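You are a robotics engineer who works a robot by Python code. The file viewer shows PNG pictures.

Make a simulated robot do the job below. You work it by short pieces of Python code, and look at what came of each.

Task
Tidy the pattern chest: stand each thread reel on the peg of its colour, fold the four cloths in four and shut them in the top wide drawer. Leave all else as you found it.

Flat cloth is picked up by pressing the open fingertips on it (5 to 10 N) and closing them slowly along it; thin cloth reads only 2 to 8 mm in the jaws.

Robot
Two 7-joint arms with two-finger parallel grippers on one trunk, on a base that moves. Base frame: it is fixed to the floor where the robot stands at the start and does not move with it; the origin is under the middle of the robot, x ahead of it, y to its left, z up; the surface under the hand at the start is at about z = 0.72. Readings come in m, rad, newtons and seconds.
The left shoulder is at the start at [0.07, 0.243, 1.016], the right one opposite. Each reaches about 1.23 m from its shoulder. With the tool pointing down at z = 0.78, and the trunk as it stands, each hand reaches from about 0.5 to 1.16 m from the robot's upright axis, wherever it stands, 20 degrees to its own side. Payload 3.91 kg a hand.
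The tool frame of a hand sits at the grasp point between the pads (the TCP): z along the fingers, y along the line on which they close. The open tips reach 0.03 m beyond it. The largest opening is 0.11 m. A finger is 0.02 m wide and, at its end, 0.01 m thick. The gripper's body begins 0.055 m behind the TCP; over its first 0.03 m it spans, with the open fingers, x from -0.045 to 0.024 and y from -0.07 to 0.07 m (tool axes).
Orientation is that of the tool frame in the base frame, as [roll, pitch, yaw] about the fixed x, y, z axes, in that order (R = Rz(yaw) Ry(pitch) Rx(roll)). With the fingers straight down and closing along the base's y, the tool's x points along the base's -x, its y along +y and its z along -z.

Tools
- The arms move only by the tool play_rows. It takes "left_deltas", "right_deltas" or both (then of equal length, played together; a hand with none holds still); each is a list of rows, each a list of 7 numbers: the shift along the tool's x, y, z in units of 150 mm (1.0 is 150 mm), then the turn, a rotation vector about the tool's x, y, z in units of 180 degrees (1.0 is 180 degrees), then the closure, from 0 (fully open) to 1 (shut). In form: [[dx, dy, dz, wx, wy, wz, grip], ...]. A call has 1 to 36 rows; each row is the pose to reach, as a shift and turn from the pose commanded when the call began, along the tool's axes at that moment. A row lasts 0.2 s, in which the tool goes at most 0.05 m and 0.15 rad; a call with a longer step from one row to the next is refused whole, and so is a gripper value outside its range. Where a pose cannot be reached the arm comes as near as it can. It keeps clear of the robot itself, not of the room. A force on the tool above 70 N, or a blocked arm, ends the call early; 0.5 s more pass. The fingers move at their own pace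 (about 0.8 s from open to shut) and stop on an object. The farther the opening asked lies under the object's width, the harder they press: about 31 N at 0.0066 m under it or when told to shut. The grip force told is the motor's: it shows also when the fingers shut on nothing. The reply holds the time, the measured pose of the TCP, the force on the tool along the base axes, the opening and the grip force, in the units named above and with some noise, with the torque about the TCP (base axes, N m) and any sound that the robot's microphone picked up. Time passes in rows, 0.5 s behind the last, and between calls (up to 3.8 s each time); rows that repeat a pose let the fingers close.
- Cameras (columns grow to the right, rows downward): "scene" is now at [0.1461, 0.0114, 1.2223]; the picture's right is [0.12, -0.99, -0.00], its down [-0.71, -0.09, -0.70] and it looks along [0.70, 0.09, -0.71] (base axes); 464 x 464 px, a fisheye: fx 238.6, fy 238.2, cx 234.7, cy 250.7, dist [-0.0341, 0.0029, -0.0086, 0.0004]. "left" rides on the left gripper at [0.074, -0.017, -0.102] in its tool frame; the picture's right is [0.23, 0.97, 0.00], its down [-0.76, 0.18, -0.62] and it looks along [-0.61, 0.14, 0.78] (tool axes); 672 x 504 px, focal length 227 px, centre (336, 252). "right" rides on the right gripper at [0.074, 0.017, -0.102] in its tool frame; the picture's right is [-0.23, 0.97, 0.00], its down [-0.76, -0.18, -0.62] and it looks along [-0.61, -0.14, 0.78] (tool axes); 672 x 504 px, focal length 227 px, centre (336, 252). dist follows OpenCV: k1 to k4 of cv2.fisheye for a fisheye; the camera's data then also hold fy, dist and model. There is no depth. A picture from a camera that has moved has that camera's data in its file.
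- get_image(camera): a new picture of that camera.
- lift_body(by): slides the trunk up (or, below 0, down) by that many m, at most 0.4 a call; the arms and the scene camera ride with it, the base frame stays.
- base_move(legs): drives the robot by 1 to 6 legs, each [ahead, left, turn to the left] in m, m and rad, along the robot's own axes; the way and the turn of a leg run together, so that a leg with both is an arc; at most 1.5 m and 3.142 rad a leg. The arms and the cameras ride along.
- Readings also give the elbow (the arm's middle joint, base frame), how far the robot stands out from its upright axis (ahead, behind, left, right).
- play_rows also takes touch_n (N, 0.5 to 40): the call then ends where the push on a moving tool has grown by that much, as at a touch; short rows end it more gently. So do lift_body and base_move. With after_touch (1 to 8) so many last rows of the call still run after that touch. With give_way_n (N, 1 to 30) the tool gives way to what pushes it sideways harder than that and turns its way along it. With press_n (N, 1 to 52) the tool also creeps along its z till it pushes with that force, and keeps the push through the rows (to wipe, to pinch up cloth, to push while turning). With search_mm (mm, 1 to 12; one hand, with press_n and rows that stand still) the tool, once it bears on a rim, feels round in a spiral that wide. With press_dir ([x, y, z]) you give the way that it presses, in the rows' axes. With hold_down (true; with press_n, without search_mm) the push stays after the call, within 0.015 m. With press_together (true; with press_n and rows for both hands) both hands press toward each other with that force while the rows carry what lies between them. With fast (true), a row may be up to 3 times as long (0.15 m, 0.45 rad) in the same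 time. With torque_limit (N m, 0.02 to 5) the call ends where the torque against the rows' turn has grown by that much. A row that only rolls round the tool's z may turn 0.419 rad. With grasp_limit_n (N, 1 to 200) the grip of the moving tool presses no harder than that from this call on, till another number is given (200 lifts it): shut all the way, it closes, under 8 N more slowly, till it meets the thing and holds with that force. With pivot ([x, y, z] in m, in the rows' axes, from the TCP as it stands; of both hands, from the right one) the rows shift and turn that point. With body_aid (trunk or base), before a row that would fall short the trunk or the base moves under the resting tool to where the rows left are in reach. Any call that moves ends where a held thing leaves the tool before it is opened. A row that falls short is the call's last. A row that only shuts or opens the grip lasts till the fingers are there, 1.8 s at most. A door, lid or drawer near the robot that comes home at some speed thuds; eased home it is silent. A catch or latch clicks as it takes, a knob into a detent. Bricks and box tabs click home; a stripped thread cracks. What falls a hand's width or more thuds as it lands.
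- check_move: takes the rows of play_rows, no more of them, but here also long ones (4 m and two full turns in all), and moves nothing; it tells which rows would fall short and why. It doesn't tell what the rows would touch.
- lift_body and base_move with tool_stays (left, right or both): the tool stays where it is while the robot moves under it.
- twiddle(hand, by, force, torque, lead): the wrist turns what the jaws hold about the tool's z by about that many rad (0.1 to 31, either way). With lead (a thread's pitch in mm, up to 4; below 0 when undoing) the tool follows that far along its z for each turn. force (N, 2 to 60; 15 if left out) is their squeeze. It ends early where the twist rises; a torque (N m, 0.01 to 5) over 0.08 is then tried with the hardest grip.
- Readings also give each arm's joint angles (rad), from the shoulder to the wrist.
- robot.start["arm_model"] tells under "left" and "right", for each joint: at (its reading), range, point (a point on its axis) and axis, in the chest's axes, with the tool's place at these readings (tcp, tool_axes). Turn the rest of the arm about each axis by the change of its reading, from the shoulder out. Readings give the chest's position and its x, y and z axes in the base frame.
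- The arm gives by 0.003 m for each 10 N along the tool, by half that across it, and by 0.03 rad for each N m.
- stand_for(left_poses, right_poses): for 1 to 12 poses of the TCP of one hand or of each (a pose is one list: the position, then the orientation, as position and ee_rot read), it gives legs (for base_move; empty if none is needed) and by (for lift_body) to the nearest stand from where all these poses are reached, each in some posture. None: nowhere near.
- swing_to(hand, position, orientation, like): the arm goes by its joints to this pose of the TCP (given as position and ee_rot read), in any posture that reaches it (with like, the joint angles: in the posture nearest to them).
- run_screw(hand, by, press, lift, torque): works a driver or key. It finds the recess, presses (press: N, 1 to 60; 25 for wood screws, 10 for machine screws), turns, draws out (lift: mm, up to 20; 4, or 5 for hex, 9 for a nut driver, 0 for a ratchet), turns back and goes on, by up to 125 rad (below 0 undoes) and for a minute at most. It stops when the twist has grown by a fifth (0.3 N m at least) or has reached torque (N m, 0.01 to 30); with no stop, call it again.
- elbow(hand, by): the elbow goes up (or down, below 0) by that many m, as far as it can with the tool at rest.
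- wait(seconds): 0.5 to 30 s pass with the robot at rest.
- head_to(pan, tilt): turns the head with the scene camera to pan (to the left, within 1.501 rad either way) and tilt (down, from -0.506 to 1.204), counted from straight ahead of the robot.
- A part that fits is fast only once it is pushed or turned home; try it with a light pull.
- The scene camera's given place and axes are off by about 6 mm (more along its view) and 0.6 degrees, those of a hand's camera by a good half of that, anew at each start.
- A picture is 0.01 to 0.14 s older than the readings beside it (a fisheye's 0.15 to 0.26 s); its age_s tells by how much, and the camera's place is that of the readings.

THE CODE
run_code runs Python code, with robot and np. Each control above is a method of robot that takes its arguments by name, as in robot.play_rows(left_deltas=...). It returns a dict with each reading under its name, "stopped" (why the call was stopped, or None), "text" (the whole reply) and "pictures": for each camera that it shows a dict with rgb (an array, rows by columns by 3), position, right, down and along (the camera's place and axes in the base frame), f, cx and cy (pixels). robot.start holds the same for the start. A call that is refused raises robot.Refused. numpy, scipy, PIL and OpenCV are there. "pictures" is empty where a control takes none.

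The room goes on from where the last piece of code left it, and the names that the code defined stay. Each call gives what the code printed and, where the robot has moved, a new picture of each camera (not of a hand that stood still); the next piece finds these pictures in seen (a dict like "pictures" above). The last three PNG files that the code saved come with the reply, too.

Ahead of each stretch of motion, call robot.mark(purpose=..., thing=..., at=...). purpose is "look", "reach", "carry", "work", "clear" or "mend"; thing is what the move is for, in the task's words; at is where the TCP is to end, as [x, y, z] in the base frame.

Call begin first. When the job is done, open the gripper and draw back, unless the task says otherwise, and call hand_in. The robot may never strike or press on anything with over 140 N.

Request:
begin()

```text
The code runs in /workdir/runs/start0.
time_s: 0.0
left_position: [0.7555, 0.4663, 0.7995]
left_ee_rot: [-3.142, -0.002, -3.142]
left_contact_force: [0.0, 0.0, 0.0]
left_wrist_torque: [0.0, 0.0, 0.0]
left_opening: 0.1101
left_gripper_force: 0.1
left_joint angles: [1.201, 1.131, -1.129, 1.78, 1.435, -1.698, 0.606]
left_elbow: [0.319, 0.718, 0.936]
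right_position: [0.8145, -0.3504, 0.8178]
right_ee_rot: [3.142, 0.0, -3.14]
right_contact_force: [0.0, 0.0, 0.0]
right_wrist_torque: [0.0, 0.0, 0.0]
right_opening: 0.1101
right_gripper_force: 0.1
right_joint angles: [1.344, 0.932, -1.257, 1.698, 1.447, -1.71, 0.735]
right_elbow: [0.414, -0.656, 0.948]
trunk travel left (down, up): [-0.461, 0.479]
robot x, y, heading: [-0.0006, 0.0013, 0.001]
stands out: [0.87, 0.27, 0.81, 0.75]
chest position: [0.0093, 0.0007, 1.0147]
chest axes: [[1.0, 0.0, -0.0092], [0.0, 1.0, -0.0007], [0.0092, 0.0007, 1.0]]
head pan, tilt: [0.124, 0.785]
at 0 s; pictures: scene, right, left
```

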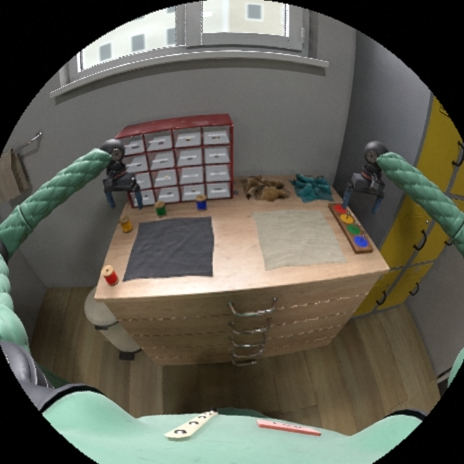

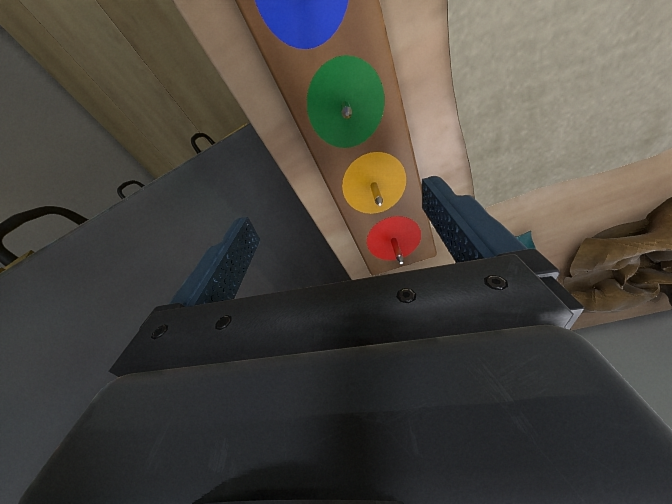

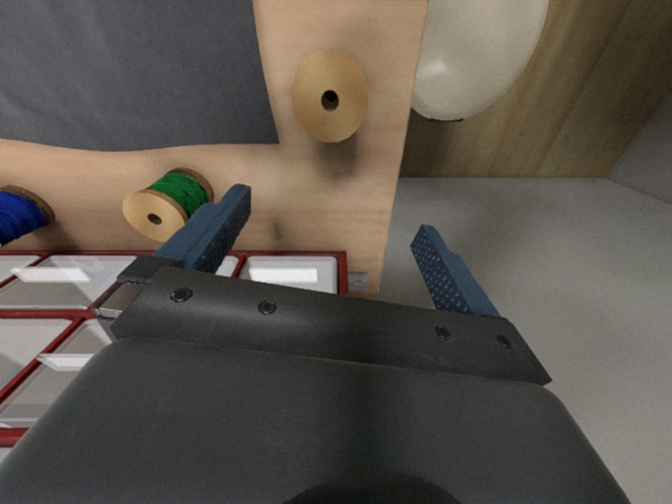

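```python
import numpy as np, cv2, json
from PIL import Image
s=robot.start
print(s.keys())
for k,v in s.items():
    if k not in('pictures','text'): print(k,v)
for c,p in s['pictures'].items():
    print(c,{k:(v if k!='rgb' else v.shape) for k,v in p.items()})
im=s['pictures']['scene']['rgb']
Image.fromarray(im).resize((1392,1392),Image.LANCZOS).save('scene0.png')
print([m for m in dir(robot) if not m.startswith('_')])
```

```text
dict_keys(['stopped', 'text', 'time_s', 'left_position', 'left_ee_rot', 'left_contact_force', 'left_wrist_torque', 'left_opening', 'left_gripper_force', 'left_joint angles', 'left_elbow', 'right_position', 'right_ee_rot', 'right_contact_force', 'right_wrist_torque', 'right_opening', 'right_gripper_force', 'right_joint angles', 'right_elbow', 'trunk travel left (down, up)', 'robot x, y, heading', 'stands out', 'chest position', 'chest axes', 'head pan, tilt', 'pictures', 'arm_model'])
stopped None
time_s 0.0
left_position [0.7555, 0.4663, 0.7995]
left_ee_rot [-3.142, -0.002, -3.142]
left_contact_force [0.0, 0.0, 0.0]
left_wrist_torque [0.0, 0.0, 0.0]
left_opening 0.1101
left_gripper_force 0.1
left_joint angles [1.201, 1.131, -1.129, 1.78, 1.435, -1.698, 0.606]
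left_elbow [0.319, 0.718, 0.936]
right_position [0.8145, -0.3504, 0.8178]
right_ee_rot [3.142, 0.0, -3.14]
right_contact_force [0.0, 0.0, 0.0]
right_wrist_torque [0.0, 0.0, 0.0]
right_opening 0.1101
right_gripper_force 0.1
right_joint angles [1.344, 0.932, -1.257, 1.698, 1.447, -1.71, 0.735]
right_elbow [0.414, -0.656, 0.948]
trunk travel left (down, up) [-0.461, 0.479]
robot x, y, heading [-0.0006, 0.0013, 0.001]
stands out [0.87, 0.27, 0.81, 0.75]
chest position [0.0093, 0.0007, 1.0147]
chest axes [[1.0, 0.0, -0.0092], [0.0, 1.0, -0.0007], [0.0092, 0.0007, 1.0]]
head pan, tilt [0.124, 0.785]
arm_model {'left': {'at': [1.20061, 1.13132, -1.1287, 1.78058, 1.43553, -1.69803, 0.6058], 'range': [[-1.15192, 2.96706], [-0.40143, 2.56563], [-2.56563, 2.56563], [0.03491, 2.51327], [-2.86234, 2.86234], [-2.00713, 2.00713], [-3.00197, 3.00197]], 'point': [[0.0607, 0.1552, 0.0014], [0.0607, 0.2418, 0.0015], [0.1252, 0.3886, -0.0228], [0.3099, 0.717, -0.0754], [0.4614, 0.6567, -0.0576], [0.7375, 0.465, -0.0102], [0.7384, 0.465, -0.0652]], 'axis': [[0.0, -1.0, -0.0007], [0.3533, -0.0006, 0.9355], [-0.398, -0.9051, 0.1497], [0.0428, -0.1813, -0.9825], [-0.8134, 0.5647, -0.1397], [-0.5691, -0.8222, -0.0104], [-0.0166, -0.0012, 0.9999]], 'slides': [False, False, False, False, False, False, False], 'tcp': [0.7407, 0.4652, -0.2002], 'tool_axes': [[-0.9999, -0.0004, -0.0166], [-0.0004, 1.0, 0.0012], [0.0166, 0.0012, -0.9999]]}, 'right': {'at': [1.34321, 0.93253, -1.25646, 1.6989, 1.4467, -1.70955, 0.73461], 'range': [[-1.15192, 2.96706], [-0.40143, 2.56563], [-2.56563, 2.56563], [0.03491, 2.51327], [-2.86234, 2.86234], [-2.00713, 2.00713], [-3.00197, 3.00197]], 'point': [[0.0607, -0.1566, 0.0012], [0.0607, -0.2432, 0.0011], [0.155, -0.3735, -0.0199], [0.4054, -0.6565, -0.0639], [0.5475, -0.5772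, -0.0437], [0.7959, -0.3517, 0.008], [0.7969, -0.3516, -0.047]], 'axis': [[0.0, -1.0, -0.0007], [-0.2166, 0.0007, -0.9763], [0.5816, -0.8031, -0.1296], [-0.0365, -0.1849, 0.9821], [0.7317, 0.6644, 0.1523], [0.6709, -0.7414, 0.0114], [0.0181, 0.001, -0.9998]], 'slides': [False, False, False, False, False, False, False], 'tcp': [0.7993, -0.3515, -0.182], 'tool_axes': [[-0.9998, -0.001, -0.0181], [-0.0011, 1.0, 0.001], [0.0181, 0.001, -0.9998]]}}
scene {'position': array([0.1461, 0.0114, 1.2223]), 'right': array([ 1.227e-01, -9.924e-01, -4.000e-04]), 'down': array([-0.7076, -0.0872, -0.7012]), 'along': array([ 0.6959,  0.0864, -0.713 ]), 'f': 238.6, 'cx': 234.7, 'cy': 250.7, 'fy': 238.2, 'dist': array([-0.0341,  0.0029, -0.0086,  0.0004]), 'model': 'fisheye', 'age_s': 0.236, 'rgb': (464, 464, 3)}
right {'position': array([ 0.74  , -0.3328,  0.9197]), 'right': array([ 0.2272,  0.9739, -0.0011]), 'down': array([ 0.7622, -0.1772,  0.6226]), 'along': array([ 0.6061, -0.1423, -0.7825]), 'f': 227.4, 'cx': 336.0, 'cy': 252.0, 'age_s': 0.033, 'rgb': (504, 672, 3)}
left {'position': array([0.6816, 0.4482, 0.9024]), 'right': array([-2.264e-01,  9.741e-01, -1.000e-04]), 'down': array([0.7634, 0.1775, 0.621 ]), 'along': array([ 0.605 ,  0.1405, -0.7838]), 'f': 227.4, 'cx': 336.0, 'cy': 252.0, 'age_s': 0.025, 'rgb': (504, 672, 3)}
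['Refused', 'start']
at 0 s; pictures: scene0.png
```

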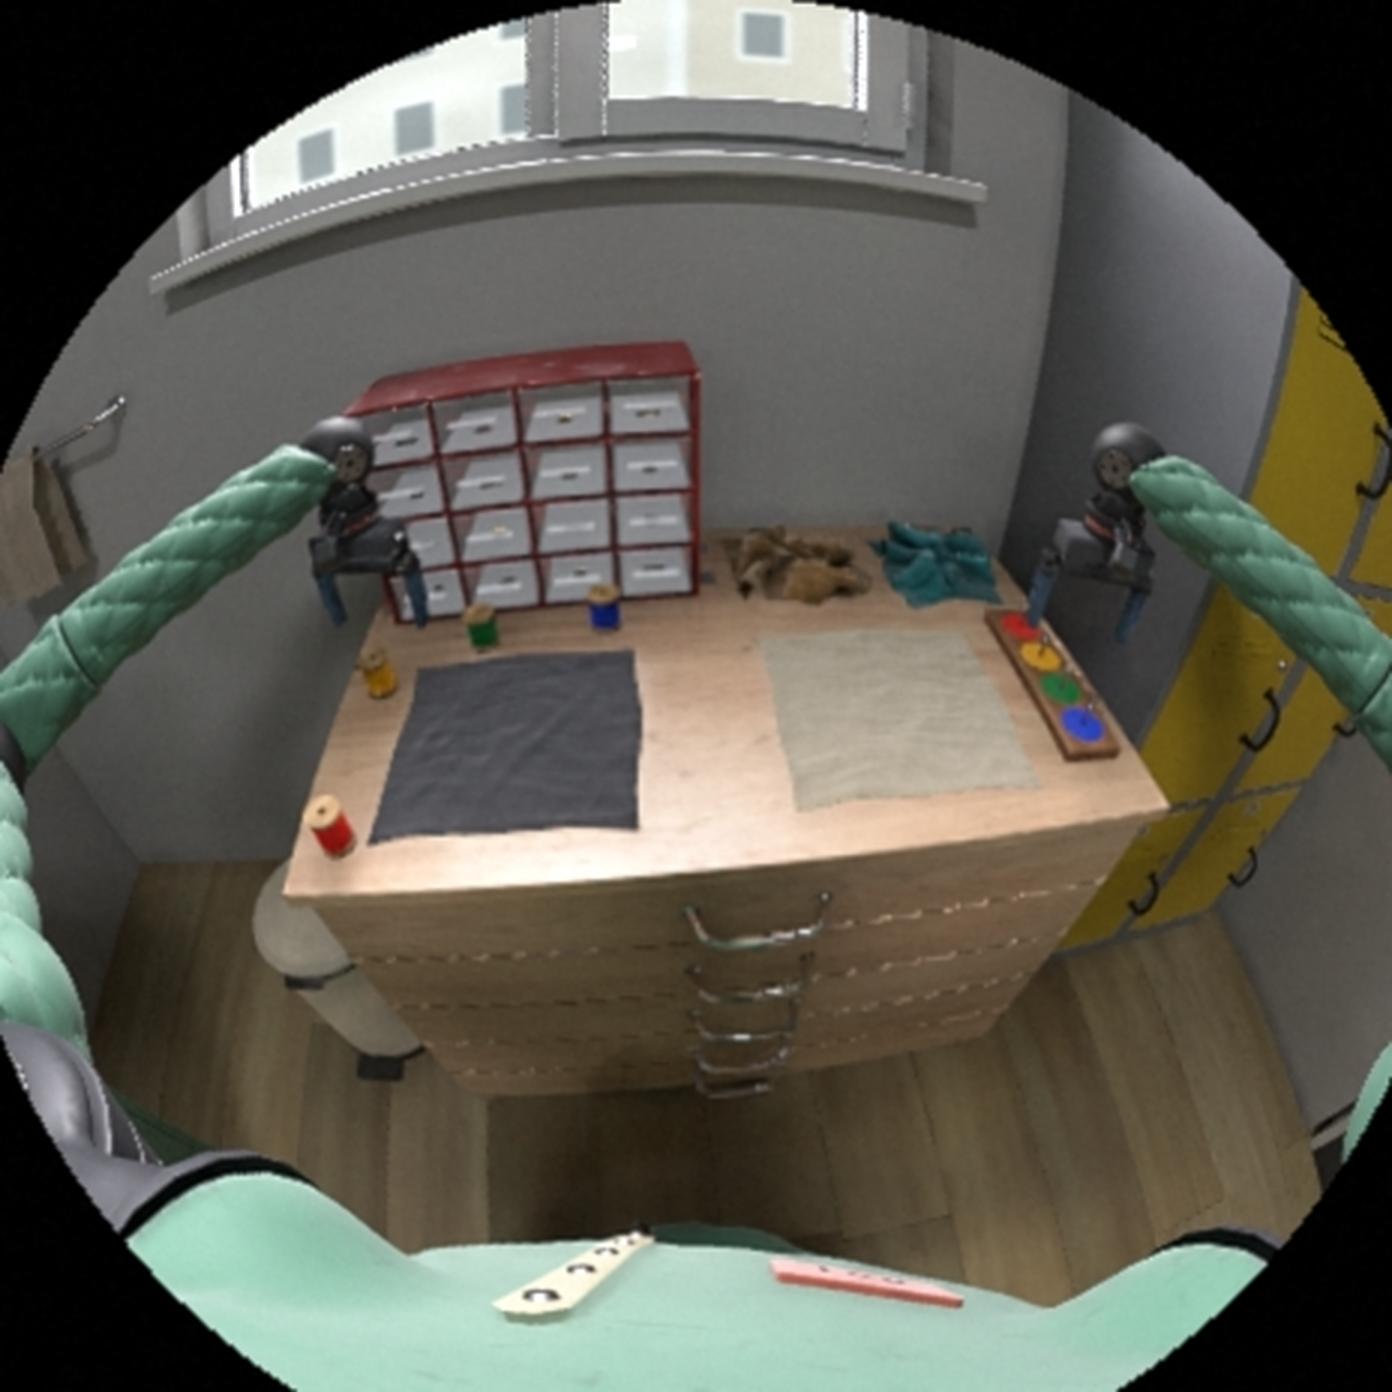

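```python
from scipy.spatial.transform import Rotation as Rot
def cam_R(p): return np.stack([p['right'],p['down'],p['along']],1)
def proj(p,P):
    P=np.asarray(P,float); sh=P.shape[:-1]; P=P.reshape(-1,3)
    c=(P-p['position'])@cam_R(p)
    if p.get('model')=='fisheye':
        r=np.hypot(c[:,0],c[:,1]); th=np.arctan2(r,c[:,2]); k=p['dist']
        td=th*(1+k[0]*th**2+k[1]*th**4+k[2]*th**6+k[3]*th**8)
        sc=td/np.maximum(r,1e-9)
        uv=np.stack([p['f']*c[:,0]*sc+p['cx'],p['fy']*c[:,1]*sc+p['cy']],1)
    else:
        z=np.where(c[:,2]>1e-4,c[:,2],1e-4)
        uv=np.stack([p['f']*c[:,0]/z+p['cx'],p['f']*c[:,1]/z+p['cy']],1)
    return uv.reshape(sh+(2,))
def ray(p,u,v):
    if p.get('model')=='fisheye':
        x=(u-p['cx'])/p['f']; y=(v-p['cy'])/p['fy']; td=np.hypot(x,y); th=td; k=p['dist']
        for _ in range(30): th=td/(1+k[0]*th**2+k[1]*th**4+k[2]*th**6+k[3]*th**8)
        d=np.array([np.sin(th)*x/max(td,1e-9),np.sin(th)*y/max(td,1e-9),np.cos(th)])
    else:
        d=np.array([(u-p['cx'])/p['f'],(v-p['cy'])/p['f'],1.]); d/=np.linalg.norm(d)
    return cam_R(p)@d
def hit(p,u,v,z):
    d=ray(p,u,v); t=(z-p['position'][2])/d[2]; return p['position']+t*d
def tri(obs):
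    A=np.zeros((3,3)); b=np.zeros(3)
    for p,u,v in obs:
        d=ray(p,u,v); M=np.eye(3)-np.outer(d,d); A+=M; b+=M@p['position']
    X=np.linalg.solve(A,b)
    return X,[np.round(proj(p,X)-[u,v],1).tolist() for p,u,v in obs]
def topview(p,z,x0,x1,y0,y1,res=0.001,grid=0.05,name=None):
    xs=np.arange(x1,x0,-res); ys=np.arange(y1,y0,-res)
    X,Y=np.meshgrid(xs,ys,indexing='ij')
    uv=proj(p,np.stack([X,Y,np.full_like(X,z)],-1)).astype(np.float32)
    im=cv2.remap(np.ascontiguousarray(p['rgb']),uv[...,0],uv[...,1],cv2.INTER_CUBIC)
    if grid:
        ov=im.copy()
        for x in np.arange(np.ceil(x0/grid)*grid,x1,grid):
            r=int(round((x1-x)/res)); cv2.line(ov,(0,r),(im.shape[1],r),(255,255,0),1)
        for y in np.arange(np.ceil(y0/grid)*grid,y1,grid):
            c=int(round((y1-y)/res)); cv2.line(ov,(c,0),(c,im.shape[0]),(255,255,0),1)
        im=cv2.addWeighted(ov,0.25,im,0.75,0)
        for x in np.arange(np.ceil(x0/grid)*grid,x1,grid):
            r=int(round((x1-x)/res)); cv2.putText(im,'%.2f'%x,(2,r-2),0,0.4,(255,255,0),1)
        for y in np.arange(np.ceil(y0/grid)*grid,y1,grid):
            c=int(round((y1-y)/res)); cv2.putText(im,'%.2f'%y,(c+2,12),0,0.4,(255,255,0),1)
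    if name: Image.fromarray(im).save(name)
    return im
def crop(p,u0,u1,v0,v1,s,name):
    im=p['rgb'][v0:v1,u0:u1]
    Image.fromarray(im).resize(((u1-u0)*s,(v1-v0)*s),Image.BICUBIC).save(name)
def avgpic(cam,n=6):
    ps=[]
    for i in range(n):
        r=robot.get_image(camera=cam)
        ps.append(r['pictures'][cam])
    p=dict(ps[-1]); p['rgb']=np.mean([q['rgb'] for q in ps],0).round().astype(np.uint8)
    return p
S0=avgpic('scene'); L0=avgpic('left',3); R0=avgpic('right',3)
print({k:v for k,v in S0.items() if k!='rgb'})
topview(S0,0.72,0.4,1.15,-0.55,0.65,0.001,name='top.png')
topview(L0,0.72,0.55,1.0,0.2,0.65,0.0005,name='topL.png')
topview(R0,0.72,0.55,1.05,-0.55,-0.1,0.0005,name='topR.png')
```

```text
{'position': array([0.1461, 0.0114, 1.2223]), 'right': array([ 1.227e-01, -9.924e-01, -4.000e-04]), 'down': array([-0.7076, -0.0872, -0.7012]), 'along': array([ 0.6959,  0.0864, -0.713 ]), 'f': 238.6, 'cx': 234.7, 'cy': 250.7, 'fy': 238.2, 'dist': array([-0.0341,  0.0029, -0.0086,  0.0004]), 'model': 'fisheye', 'age_s': 0.236}
at 0 s; pictures: top.png, topL.png, topR.png
```

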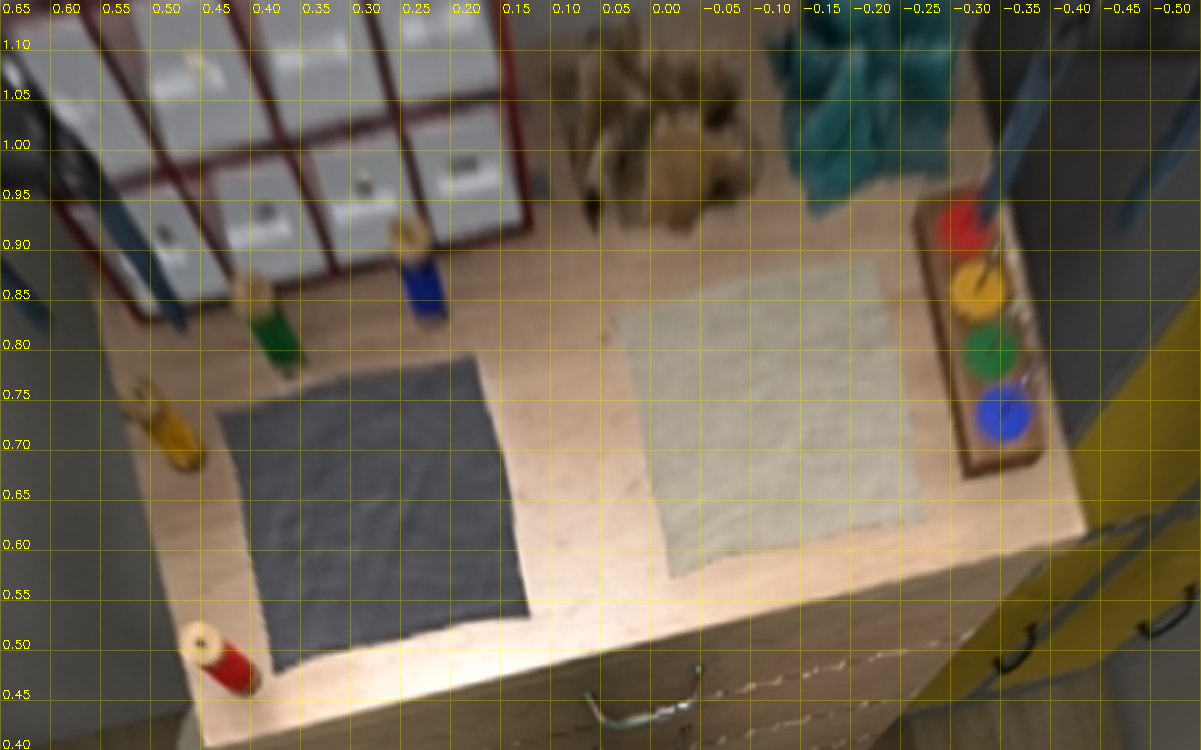

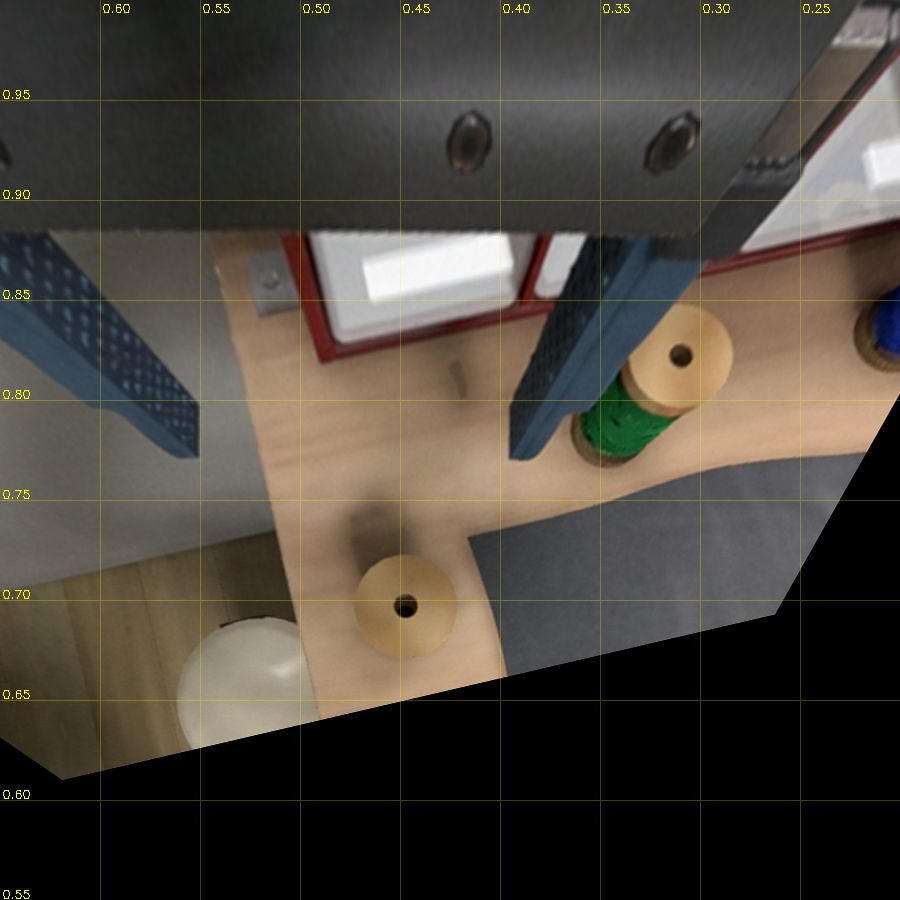

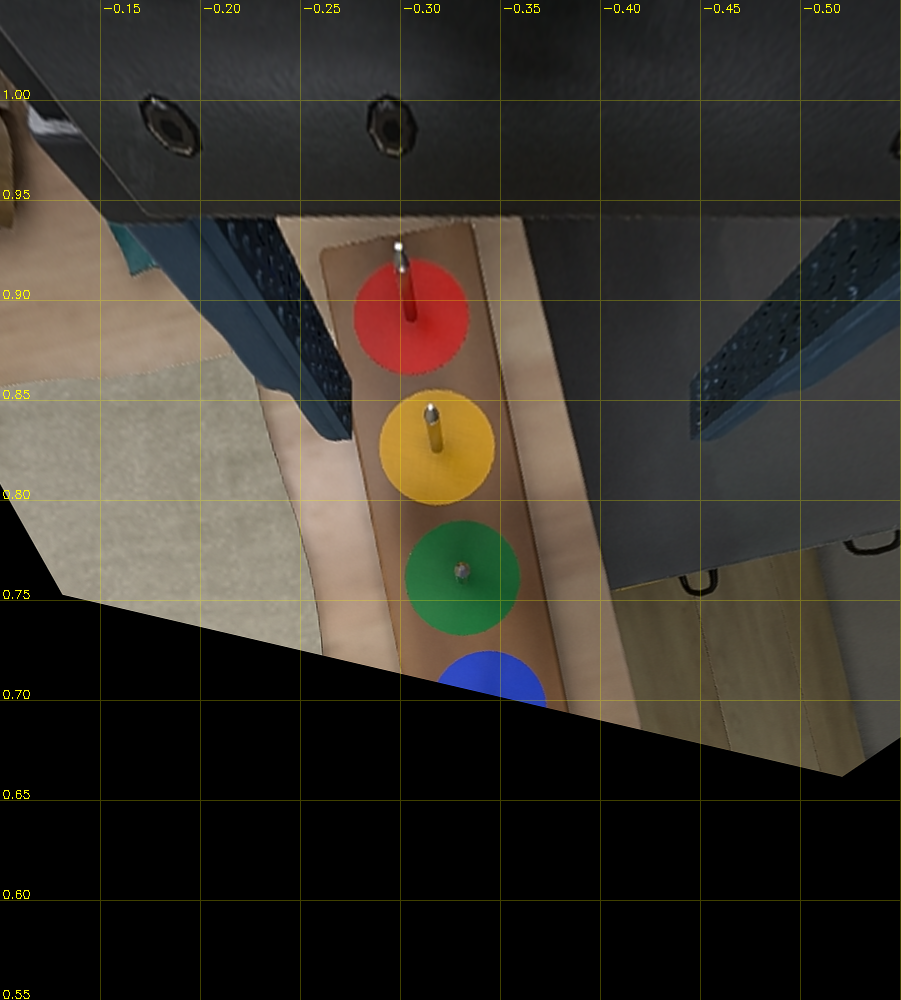

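```python
crop(S0,90,250,170,300,8,'a.png')
crop(S0,230,400,160,280,8,'b.png')
crop(R0,270,450,0,290,4,'c.png')
for nm,(u,v),z in [('basefront',(700/3,1225/3),0.3),('locker1',(1060/3,950/3),0),('locker2',(1220/3,910/3),0),('chestfoot',(470/3,1095/3),0),('chestfoot2',(990/3,1035/3),0),('wallL',(140/3,862/3),0),('wallL2',(290/3,862/3),0),('wallR',(1315/3,1135/3),0),('backR',(990/3,528/3),.72),('backM',(705/3,530/3),.72)]:
    print(nm,hit(S0,u,v,z).round(3))
```

```text
basefront [0.242 0.029 0.3  ]
locker1 [ 0.855 -0.647  0.   ]
locker2 [ 0.961 -1.138  0.   ]
chestfoot [0.436 0.468 0.   ]
chestfoot2 [ 0.661 -0.468  0.   ]
wallL [0.745 1.606 0.   ]
wallL2 [0.858 1.085 0.   ]
wallR [ 0.337 -1.308  0.   ]
backR [ 1.211 -0.333  0.72 ]
backM [1.099 0.128 0.72 ]
at 0 s; pictures: a.png, b.png, c.png
```

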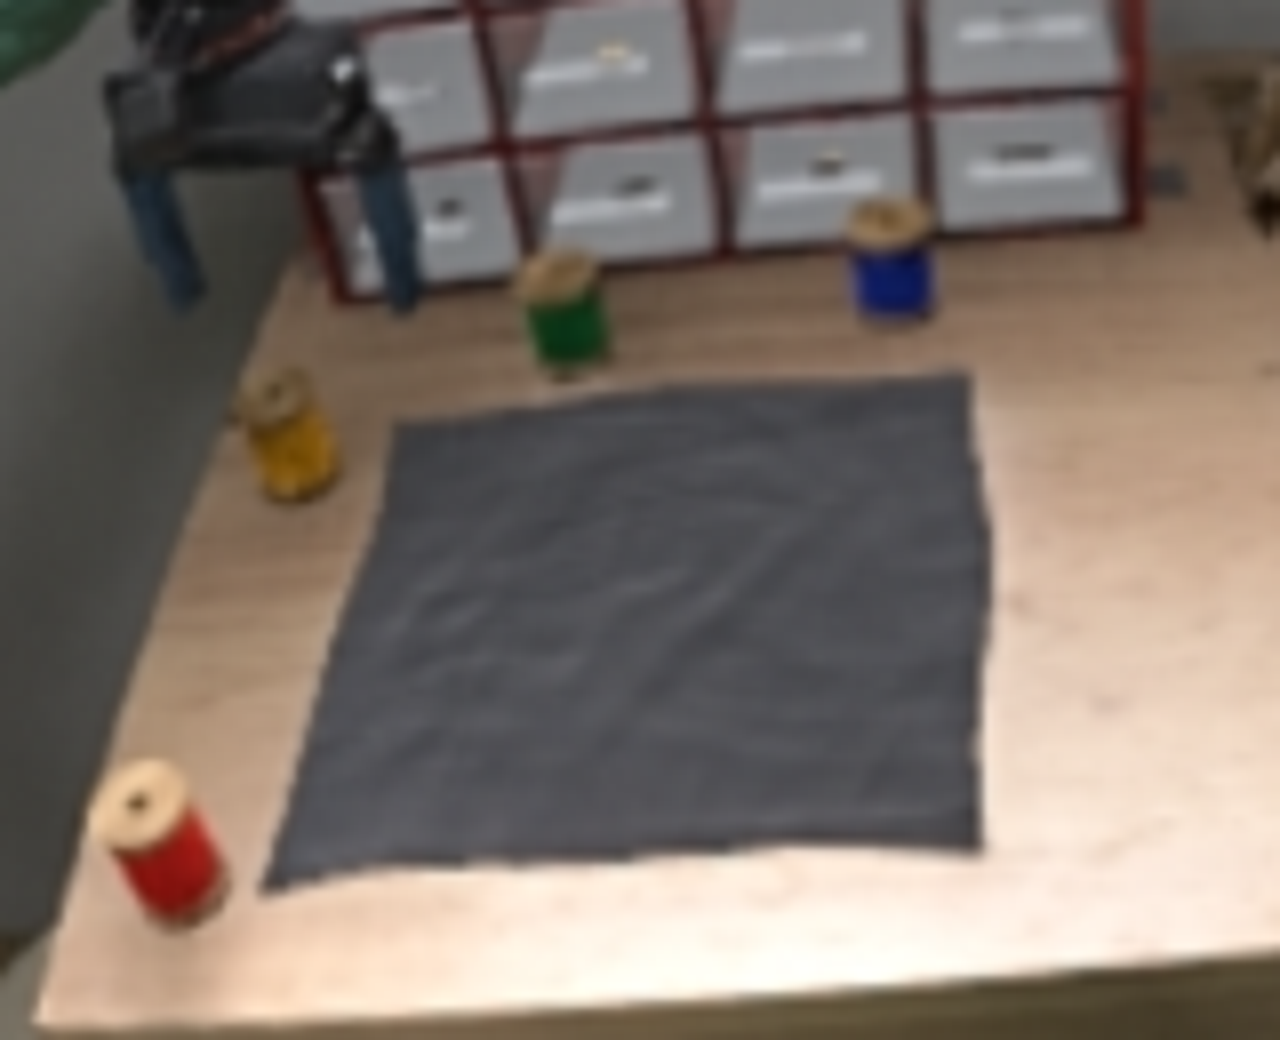

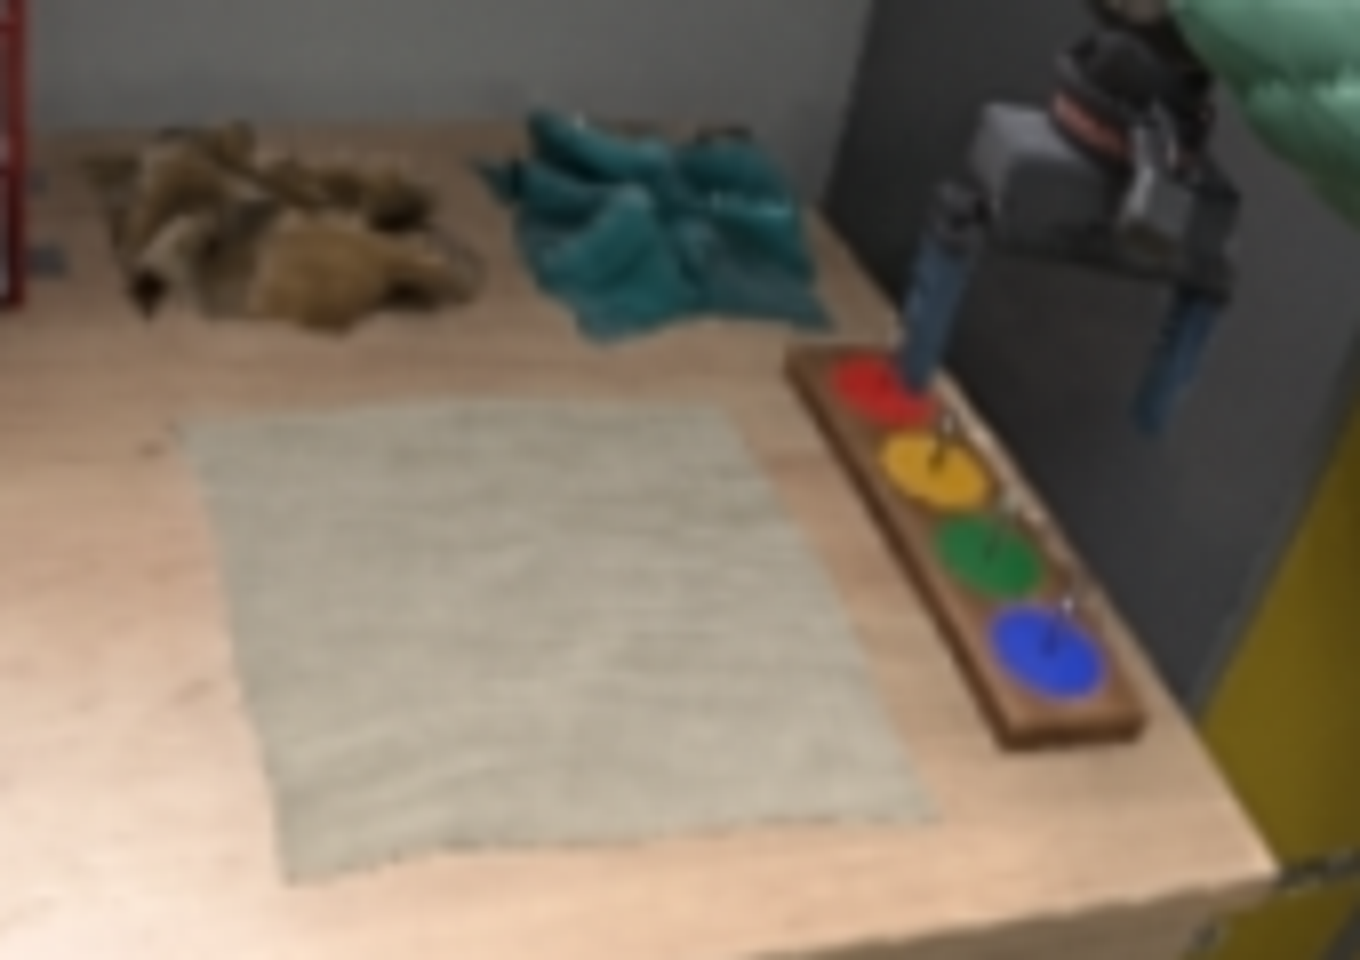

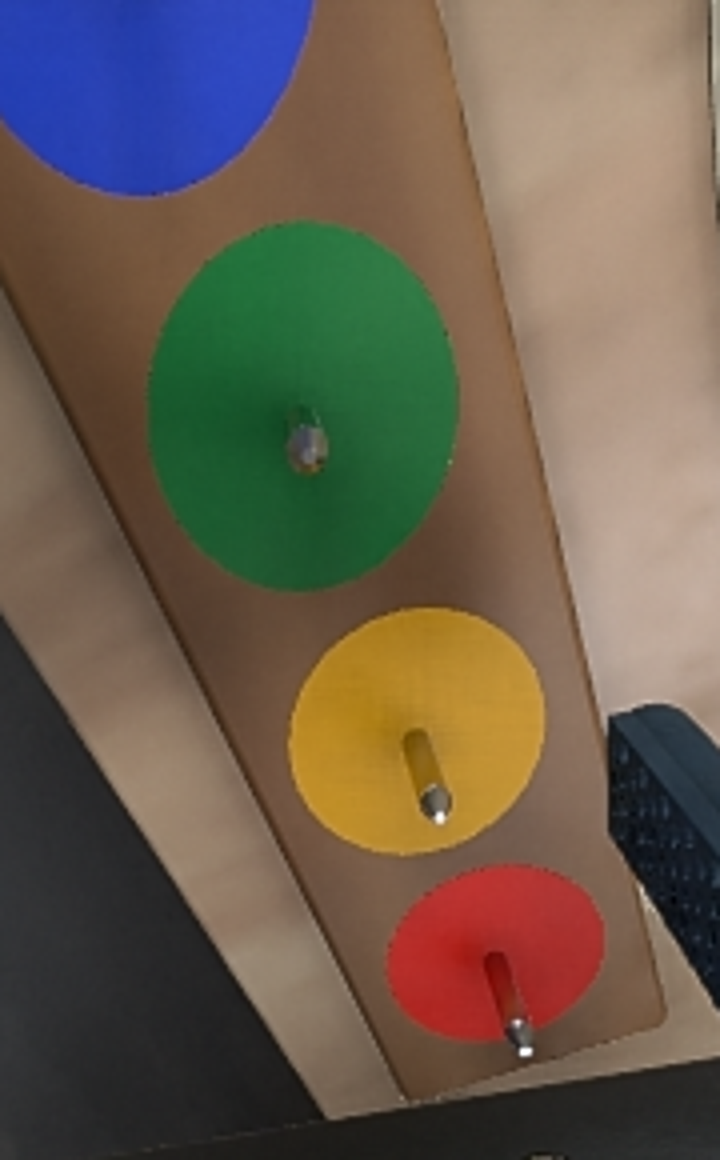

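```python
def sa(x,y): return (S0,90+(x+.5)/8-.5,170+(y+.5)/8-.5)
def sb(x,y): return (S0,230+(x+.5)/8-.5,160+(y+.5)/8-.5)
def rc(x,y): return (R0,270+(x+.5)/4-.5,(y+.5)/4-.5)
print('darkcorner',tri([sa(395,424),(L0,279,143)]))
print('cab corner',tri([sa(335,305),(L0,346,251)]))
print('yel top',tri([sa(272,392),(L0,330,100)]))
print('grn top',tri([sa(560,275),(L0,154,219)]))
print('beige',tri([sb(725,402),(R0,474,201)]))
print('ydisc',tri([sb(936,470),rc(416,735)]))
print('gdisc',tri([sb(989,556),rc(304,412)]))
print('rdisc',tri([sb(885,390),rc(496,958)]))
for n,(x,y) in dict(red=(139,803),blue=(887,221),yel=(272,392),grn=(560,275)).items():
    print(n,[hit(*sa(x,y),z).round(4) for z in (0.77,0.78)])
for n,(u,v) in dict(yel=(330,100),grn=(154,219)).items():
    print(n,[hit(L0,u,v,z).round(4) for z in (0.77,0.78)])
# fingertips as a check of the scene camera
for h,pp,pts in (('left',s['left_position'],[sa(185,305),sa(403,310)]),('right',s['right_position'],[sb(915,388),sb(1150,430)])):
    for sg in (1,-1):
        print(h,proj(S0,np.array(pp)+[0,sg*0.058,-0.03]).round(1))
    print([np.round(q[1:],1) for q in pts])
```

```text
darkcorner (array([0.7253612 , 0.42111429, 0.73204805]), [[0.8, -0.7], [4.2, -3.4]])
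cab corner (array([0.79815969, 0.48707615, 0.7430861 ]), [[0.7, -0.6], [3.0, -2.5]])
yel top (array([0.68906145, 0.45143354, 0.77697935]), [[1.2, -0.6], [9.2, -5.7]])
grn top (array([0.77830254, 0.35280949, 0.77571447]), [[0.1, -0.3], [1.2, -1.3]])
beige (array([ 0.86836153, -0.22334539,  0.72775583]), [[1.1, 2.3], [7.6, 7.0]])
ydisc (array([ 0.8188038 , -0.3150473 ,  0.74472896]), [[1.2, 1.1], [6.6, 3.7]])
gdisc (array([ 0.75952963, -0.32577262,  0.74724644]), [[1.3, 0.8], [8.3, 3.2]])
rdisc (array([ 0.88127437, -0.3037147 ,  0.7416755 ]), [[0.8, 1.4], [4.8, 4.3]])
red [array([0.471 , 0.4053, 0.77  ]), array([0.4638, 0.3966, 0.78  ])]
blue [array([0.8363, 0.2189, 0.77  ]), array([0.821 , 0.2143, 0.78  ])]
yel [array([0.6941, 0.4618, 0.77  ]), array([0.682 , 0.4518, 0.78  ])]
grn [array([0.7847, 0.357 , 0.77  ]), array([0.7705, 0.3494, 0.78  ])]
yel [array([0.6927, 0.4478, 0.77  ]), array([0.6919, 0.4478, 0.78  ])]
grn [array([0.7839, 0.3475, 0.77  ]), array([0.7762, 0.3551, 0.78  ])]
left [117.4 207.9]
left [143.7 208.5]
[array([112.7, 207.7]), array([139.9, 208.3])]
right [345.7 209.8]
right [373.6 214.1]
[array([343.9, 208.1]), array([373.3, 213.3])]
at 0 s; pictures: none, as the robot has not moved
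```

```python
D2R=np.pi/180
PSI=13.4*D2R
def Rd(yaw=13.4,tilt=0,side=0):
    # yaw about z; tilt>0: fingers point forward; side>0: fingers point to the hand's left
    return (Rot.from_euler('z',yaw*D2R)*Rot.from_euler('y',-tilt*D2R)*Rot.from_euler('x',side*D2R)).as_matrix()@np.diag([-1.,1,-1])
def Rm(e): return Rot.from_euler('xyz',e).as_matrix()
def eul(R): return Rot.from_matrix(R).as_euler('xyz')
last=dict(s)
cmd={h:[np.array(s[h+'_position']),Rm(s[h+'_ee_rot']),0.0] for h in('left','right')}
def meas(h,r=None):
    r=r or last; return np.array(r[h+'_position']),Rm(r[h+'_ee_rot'])
def G(w): return float(np.clip(1-w/0.11,0,1))
def dense(h,wps,blend=0.04):
    p0,R0_,g0=cmd[h]
    P=[np.r_[p0,0,0,0,g0]]; Rl=R0_; gl=g0; pl=p0
    for w in wps:
        w=list(w)+[None]*(3-len(w))
        pl=pl if w[0] is None else np.array(w[0],float); Rl=Rl if w[1] is None else w[1]; gl=gl if w[2] is None else w[2]
        P.append(np.r_[pl,Rot.from_matrix(R0_.T@Rl).as_rotvec(),gl])
    P=np.array(P); out=[P[0]]
    def seg(a,b): 
        for t in np.linspace(0,1,41)[1:]: out.append(a+(b-a)*t)
    for i in range(1,len(P)-1):
        la=np.linalg.norm(P[i,:3]-P[i-1,:3]); lb=np.linalg.norm(P[i+1,:3]-P[i,:3])
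        fa=min(0.5,blend/max(la,1e-6)); fb=min(0.5,blend/max(lb,1e-6))
        a=P[i]+(P[i-1]-P[i])*fa; b=P[i]+(P[i+1]-P[i])*fb
        seg(out[-1].copy(),a)
        for t in np.linspace(0,1,21)[1:]: out.append((1-t)**2*a+2*t*(1-t)*P[i]+t*t*b)
    seg(out[-1].copy(),P[-1])
    return np.array(out)
def cost(Dn,v,w):
    d=np.diff(Dn,axis=0)
    c=np.maximum.reduce([np.linalg.norm(d[:,:3],axis=1)/v,np.linalg.norm(d[:,3:6],axis=1)/w,np.abs(d[:,6])/0.3])+1e-9
    return np.r_[0,np.cumsum(c)]
def prof(n,ramp=2.0):
    t=(np.arange(n)+0.5); vel=np.minimum(1,np.minimum(t,n-t)/ramp); return np.cumsum(vel)/vel.sum(),vel.sum()
def mkrows(paths,v=0.042,w=0.125,blend=0.04,n=None,ramp=2.0):
    Ds={h:dense(h,wp,blend) for h,wp in paths.items()}
    Cs={h:cost(Ds[h],v,w) for h in Ds}
    L=max(c[-1] for c in Cs.values())
    if n is None:
        n=1
        while prof(n,ramp)[1]<L: n+=1
    f,_=prof(n,ramp); rows={}
    for h in Ds:
        Q=np.stack([np.interp(f*Cs[h][-1],Cs[h],Ds[h][:,k]) for k in range(7)],1)
        p0,R0_,g0=cmd[h]
        rows[h]=np.c_[(Q[:,:3]-p0)@R0_/0.15,Q[:,3:6]/np.pi,np.clip(Q[:,6],0,1)]
    return rows
def poses2rows(h,poses):
    p0,R0_,g0=cmd[h]
    return np.array([np.r_[(np.array(p)-p0)@R0_/0.15,Rot.from_matrix(R0_.T@R).as_rotvec()/np.pi,g] for p,R,g in poses])
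LOG=[]
def keep(r):
    global last
    last=r
    for c,p in r.get('pictures',{}).items():
        if c!='scene': p['tool']=meas(c,r)
    return r
def show(r,hs=('left','right')):
    print('t',r['time_s'],'stopped:',r['stopped'])
    for h in hs:
        p,R=meas(h,r); print(' ',h,p.round(4),'err',((p-cmd[h][0])*1000).round(1),'rot err',(Rot.from_matrix(R@cmd[h][1].T).as_rotvec()/D2R).round(2),'F',r[h+'_contact_force'],'open',r[h+'_opening'],'gf',r[h+'_gripper_force'])
    for l in r['text'].split('\n'):
        if not l.startswith(('left_','right_','time_s','trunk travel','robot x','stands out','chest ','head pan')) and l.strip(): print('  >',l)
def play(rows,quiet=False,**kw):
    r=robot.play_rows(**{h+'_deltas':np.asarray(q).tolist() for h,q in rows.items()},**kw)
    keep(r)
    for h,q in rows.items():
        q=np.asarray(q)[-1]; p0,R0_,g0=cmd[h]
        if r['stopped'] or 'press_n' in kw or 'give_way_n' in kw:
            p,R=meas(h,r); Rc=R0_@Rot.from_rotvec(q[3:6]*np.pi).as_matrix()
            if Rot.from_matrix(R@Rc.T).magnitude()>0.02: Rc=R
            cmd[h]=[p,Rc,q[6]]
        else: cmd[h]=[p0+R0_@q[:3]*0.15,R0_@Rot.from_rotvec(q[3:6]*np.pi).as_matrix(),q[6]]
    if not quiet: show(r,rows.keys())
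    return r
def go(left=None,right=None,v=0.042,w=0.125,blend=0.04,n=None,hold=0,ramp=2.0,check=False,**kw):
    paths={h:wp for h,wp in(('left',left),('right',right)) if wp is not None}
    rows=mkrows(paths,v,w,blend,n,ramp)
    if hold: rows={h:np.vstack([q]+[q[-1:]]*hold) for h,q in rows.items()}
    if check:
        r=robot.check_move(**{h+'_deltas':q.tolist() for h,q in rows.items()}); print(len(list(rows.values())[0]),'rows:',r['text']); return r
    return play(rows,**kw)
def pic(c,n=3):
    ps=[]
    for i in range(n):
        r=robot.get_image(camera=c); ps.append(r['pictures'][c])
    p=dict(ps[-1]); p['rgb']=np.mean([q['rgb'] for q in ps],0).round().astype(np.uint8)
    if c!='scene': p['tool']=meas(c)
    return p
L0['tool']=meas('left'); R0['tool']=meas('right')
RR=Rd(13.4,15)
go(left=[([0.73,0.46,0.835],),([0.69,0.448,0.83],RR,G(0.075))],right=[([0.78,-0.39,0.86],),([0.62,-0.56,0.87],Rd(40,10))],check=True)
for tgt in ([0.88,-0.305,0.83],[0.70,-0.34,0.77],[0.465,0.395,0.755],[0.825,0.21,0.755]):
    go(left=[([0.69,0.448,0.86],RR),(tgt,RR)],check=True)
```

```text
10 rows: every row is in reach
23 rows: left hand would fall short: row 21, 22, 23 (row 21: the arm would meet the other arm; short by 0.008 m and 0.0 rad; the last pose is in reach with the trunk moved by -0.15 m; with body_aid the robot looks for a place from which the rows are in reach)
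24 rows: every row is in reach
11 rows: left hand would fall short: row 10, 11 (row 10: joint 4 at its end (1 is at the shoulder); short by 0.007 m and 0.0 rad; the last pose is in reach with the trunk moved by 0.05 m; with body_aid the robot looks for a place from which the rows are in reach)
12 rows: every row is in reach
at 0 s; pictures: scene
```

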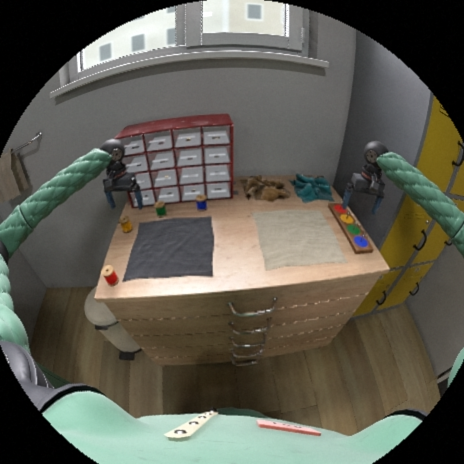

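```python
robot.mark(purpose="reach",thing="yellow thread reel",at=[0.69,0.448,0.755])
r=go(left=[([0.73,0.46,0.835],),([0.68,0.446,0.822],RR,G(0.075))],right=[([0.78,-0.39,0.86],),([0.62,-0.56,0.87],Rd(40,10))])
L1=pic('left'); R1=pic('right'); S1=pic('scene',4)
print(r['text'])
```

```text
t 1.6 stopped: stopped in row 6 (right hand): the force on the tool passed its limit at 94 N (the readings are from after the stop); the commanded pose is now the measured one
  left [0.7192 0.4569 0.8294] err [0. 0. 0.] rot err [0. 0. 0.] F [0.4, -0.3, 0.3] open 0.091 gf 0.0
  right [ 0.7439 -0.4257  0.8607] err [0. 0. 0.] rot err [0. 0. 0.] F [0.3, 0.1, 0.5] open 0.1101 gf 0.1
  > left joints allow a turn about the tool's z of: [3.665, -2.269]
  > right joints allow a turn about the tool's z of: [2.443, -3.491]
  > stops so far: 1, the hardest at 94 N
  > stopped in row 6 (right hand): the force on the tool passed its limit at 94 N (the readings are from after the stop); the commanded pose is now the measured one
time_s: 1.6
left_position: [0.7192, 0.4569, 0.8294]
left_ee_rot: [3.136, 0.063, -3.088]
left_contact_force: [0.4, -0.3, 0.3]
left_wrist_torque: [0.04, 0.06, 0.01]
left_opening: 0.091
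left_gripper_force: 0.0
left_joint angles: [1.197, 1.192, -1.093, 1.908, 1.431, -1.684, 0.721]
left_elbow: [0.29, 0.734, 0.947]
right_position: [0.7439, -0.4257, 0.8607]
right_ee_rot: [3.133, 0.044, -2.958]
right_contact_force: [0.3, 0.1, 0.5]
right_wrist_torque: [-0.01, 0.06, 0.01]
right_opening: 0.1101
right_gripper_force: 0.1
right_joint angles: [1.335, 1.134, -1.192, 1.857, 1.501, -1.707, 0.515]
right_elbow: [0.327, -0.717, 0.968]
left joints allow a turn about the tool's z of: [3.665, -2.269]
right joints allow a turn about the tool's z of: [2.443, -3.491]
trunk travel left (down, up): [-0.46, 0.48]
robot x, y, heading: [-0.0004, 0.0015, 0.003]
stands out: [0.8, 0.27, 0.82, 0.81]
chest position: [0.0094, 0.0002, 1.0146]
chest axes: [[1.0, 0.0017, -0.0091], [-0.0017, 1.0, 0.0], [0.0091, 0.0, 1.0]]
head pan, tilt: [0.122, 0.784]
stops so far: 1, the hardest at 94 N
stopped in row 6 (right hand): the force on the tool passed its limit at 94 N (the readings are from after the stop); the commanded pose is now the measured one
at 2 s; hardest force stop 94 N; pictures: scene, right, left
```

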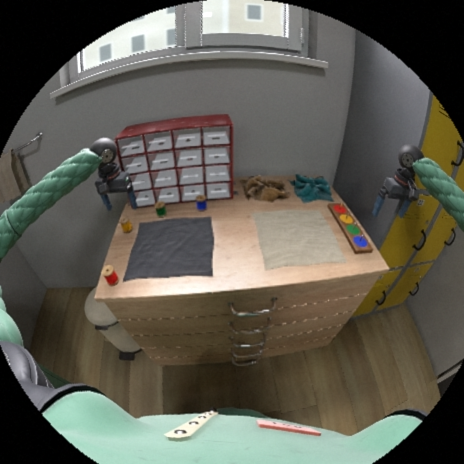

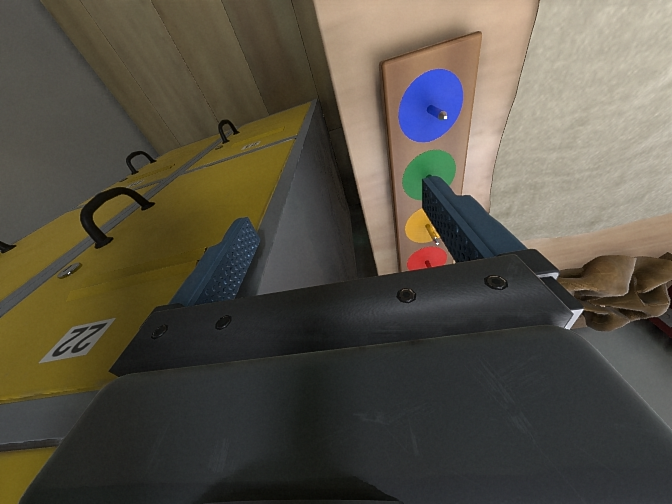

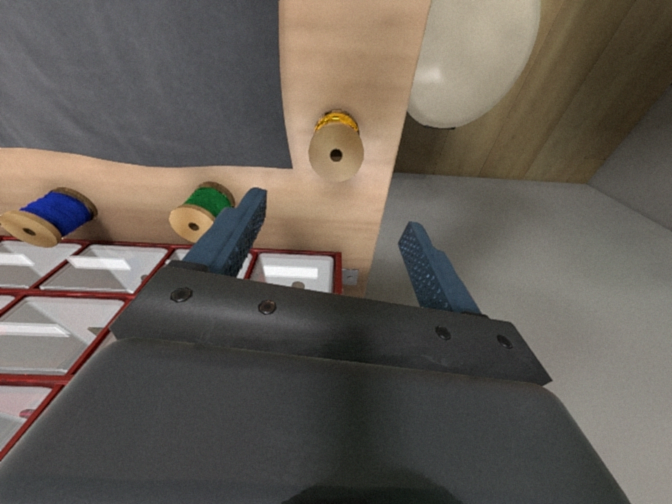

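```python
def tochest(P):
    P=np.asarray(P); d=P[...,:2]-O; return np.stack([d@U[:2],d@V[:2]],-1)
O=np.array([0.508,0.006]); U=np.array([np.cos(PSI),np.sin(PSI),0]); V=np.array([-np.sin(PSI),np.cos(PSI),0])
print('locker foot corner',hit(R1,318,98,0).round(3), 'front foot',hit(R1,160,153,0).round(3),hit(R1,240,126,0).round(3))
print('side foot',hit(R1,345,185,0).round(3),hit(R1,355,260,0).round(3))
print('R0 foot', hit(R0,248,124,0).round(3),hit(R0,150,181,0).round(3))
# vertical corner edge from scene + right cam
def azim(p,u,v):
    d=ray(p,u,v); return p['position'][:2],d[:2]/np.linalg.norm(d[:2])
a,da=azim(S0,1293/3,290/3); a2,da2=azim(S0,1200/3,630/3); b,db=azim(R1,262,240)
for aa,dd in((a,da),(a2,da2)):
    t=np.linalg.solve(np.c_[dd,-db],b-aa); print('corner',aa+t[0]*dd, dd,db)
crop(S1,330,464,60,330,5,'a.png')
Image.fromarray(R1['rgb']).resize((1344,1008),Image.BICUBIC).save('b.png')
```

```text
locker foot corner [ 0.774 -0.475  0.   ] front foot [ 0.926 -1.124  0.   ] [ 0.847 -0.776  0.   ]
side foot [ 1.101 -0.387  0.   ] [ 1.56  -0.339  0.   ]
R0 foot [ 0.812 -0.673  0.   ] [ 0.912 -1.165  0.   ]
corner [ 0.83796087 -0.52256684] [ 0.79164633 -0.61097962] [ 0.86970354 -0.49357446]
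corner [ 0.78276253 -0.49124066] [ 0.78487536 -0.61965367] [ 0.86970354 -0.49357446]
at 2 s; pictures: a.png, b.png
```

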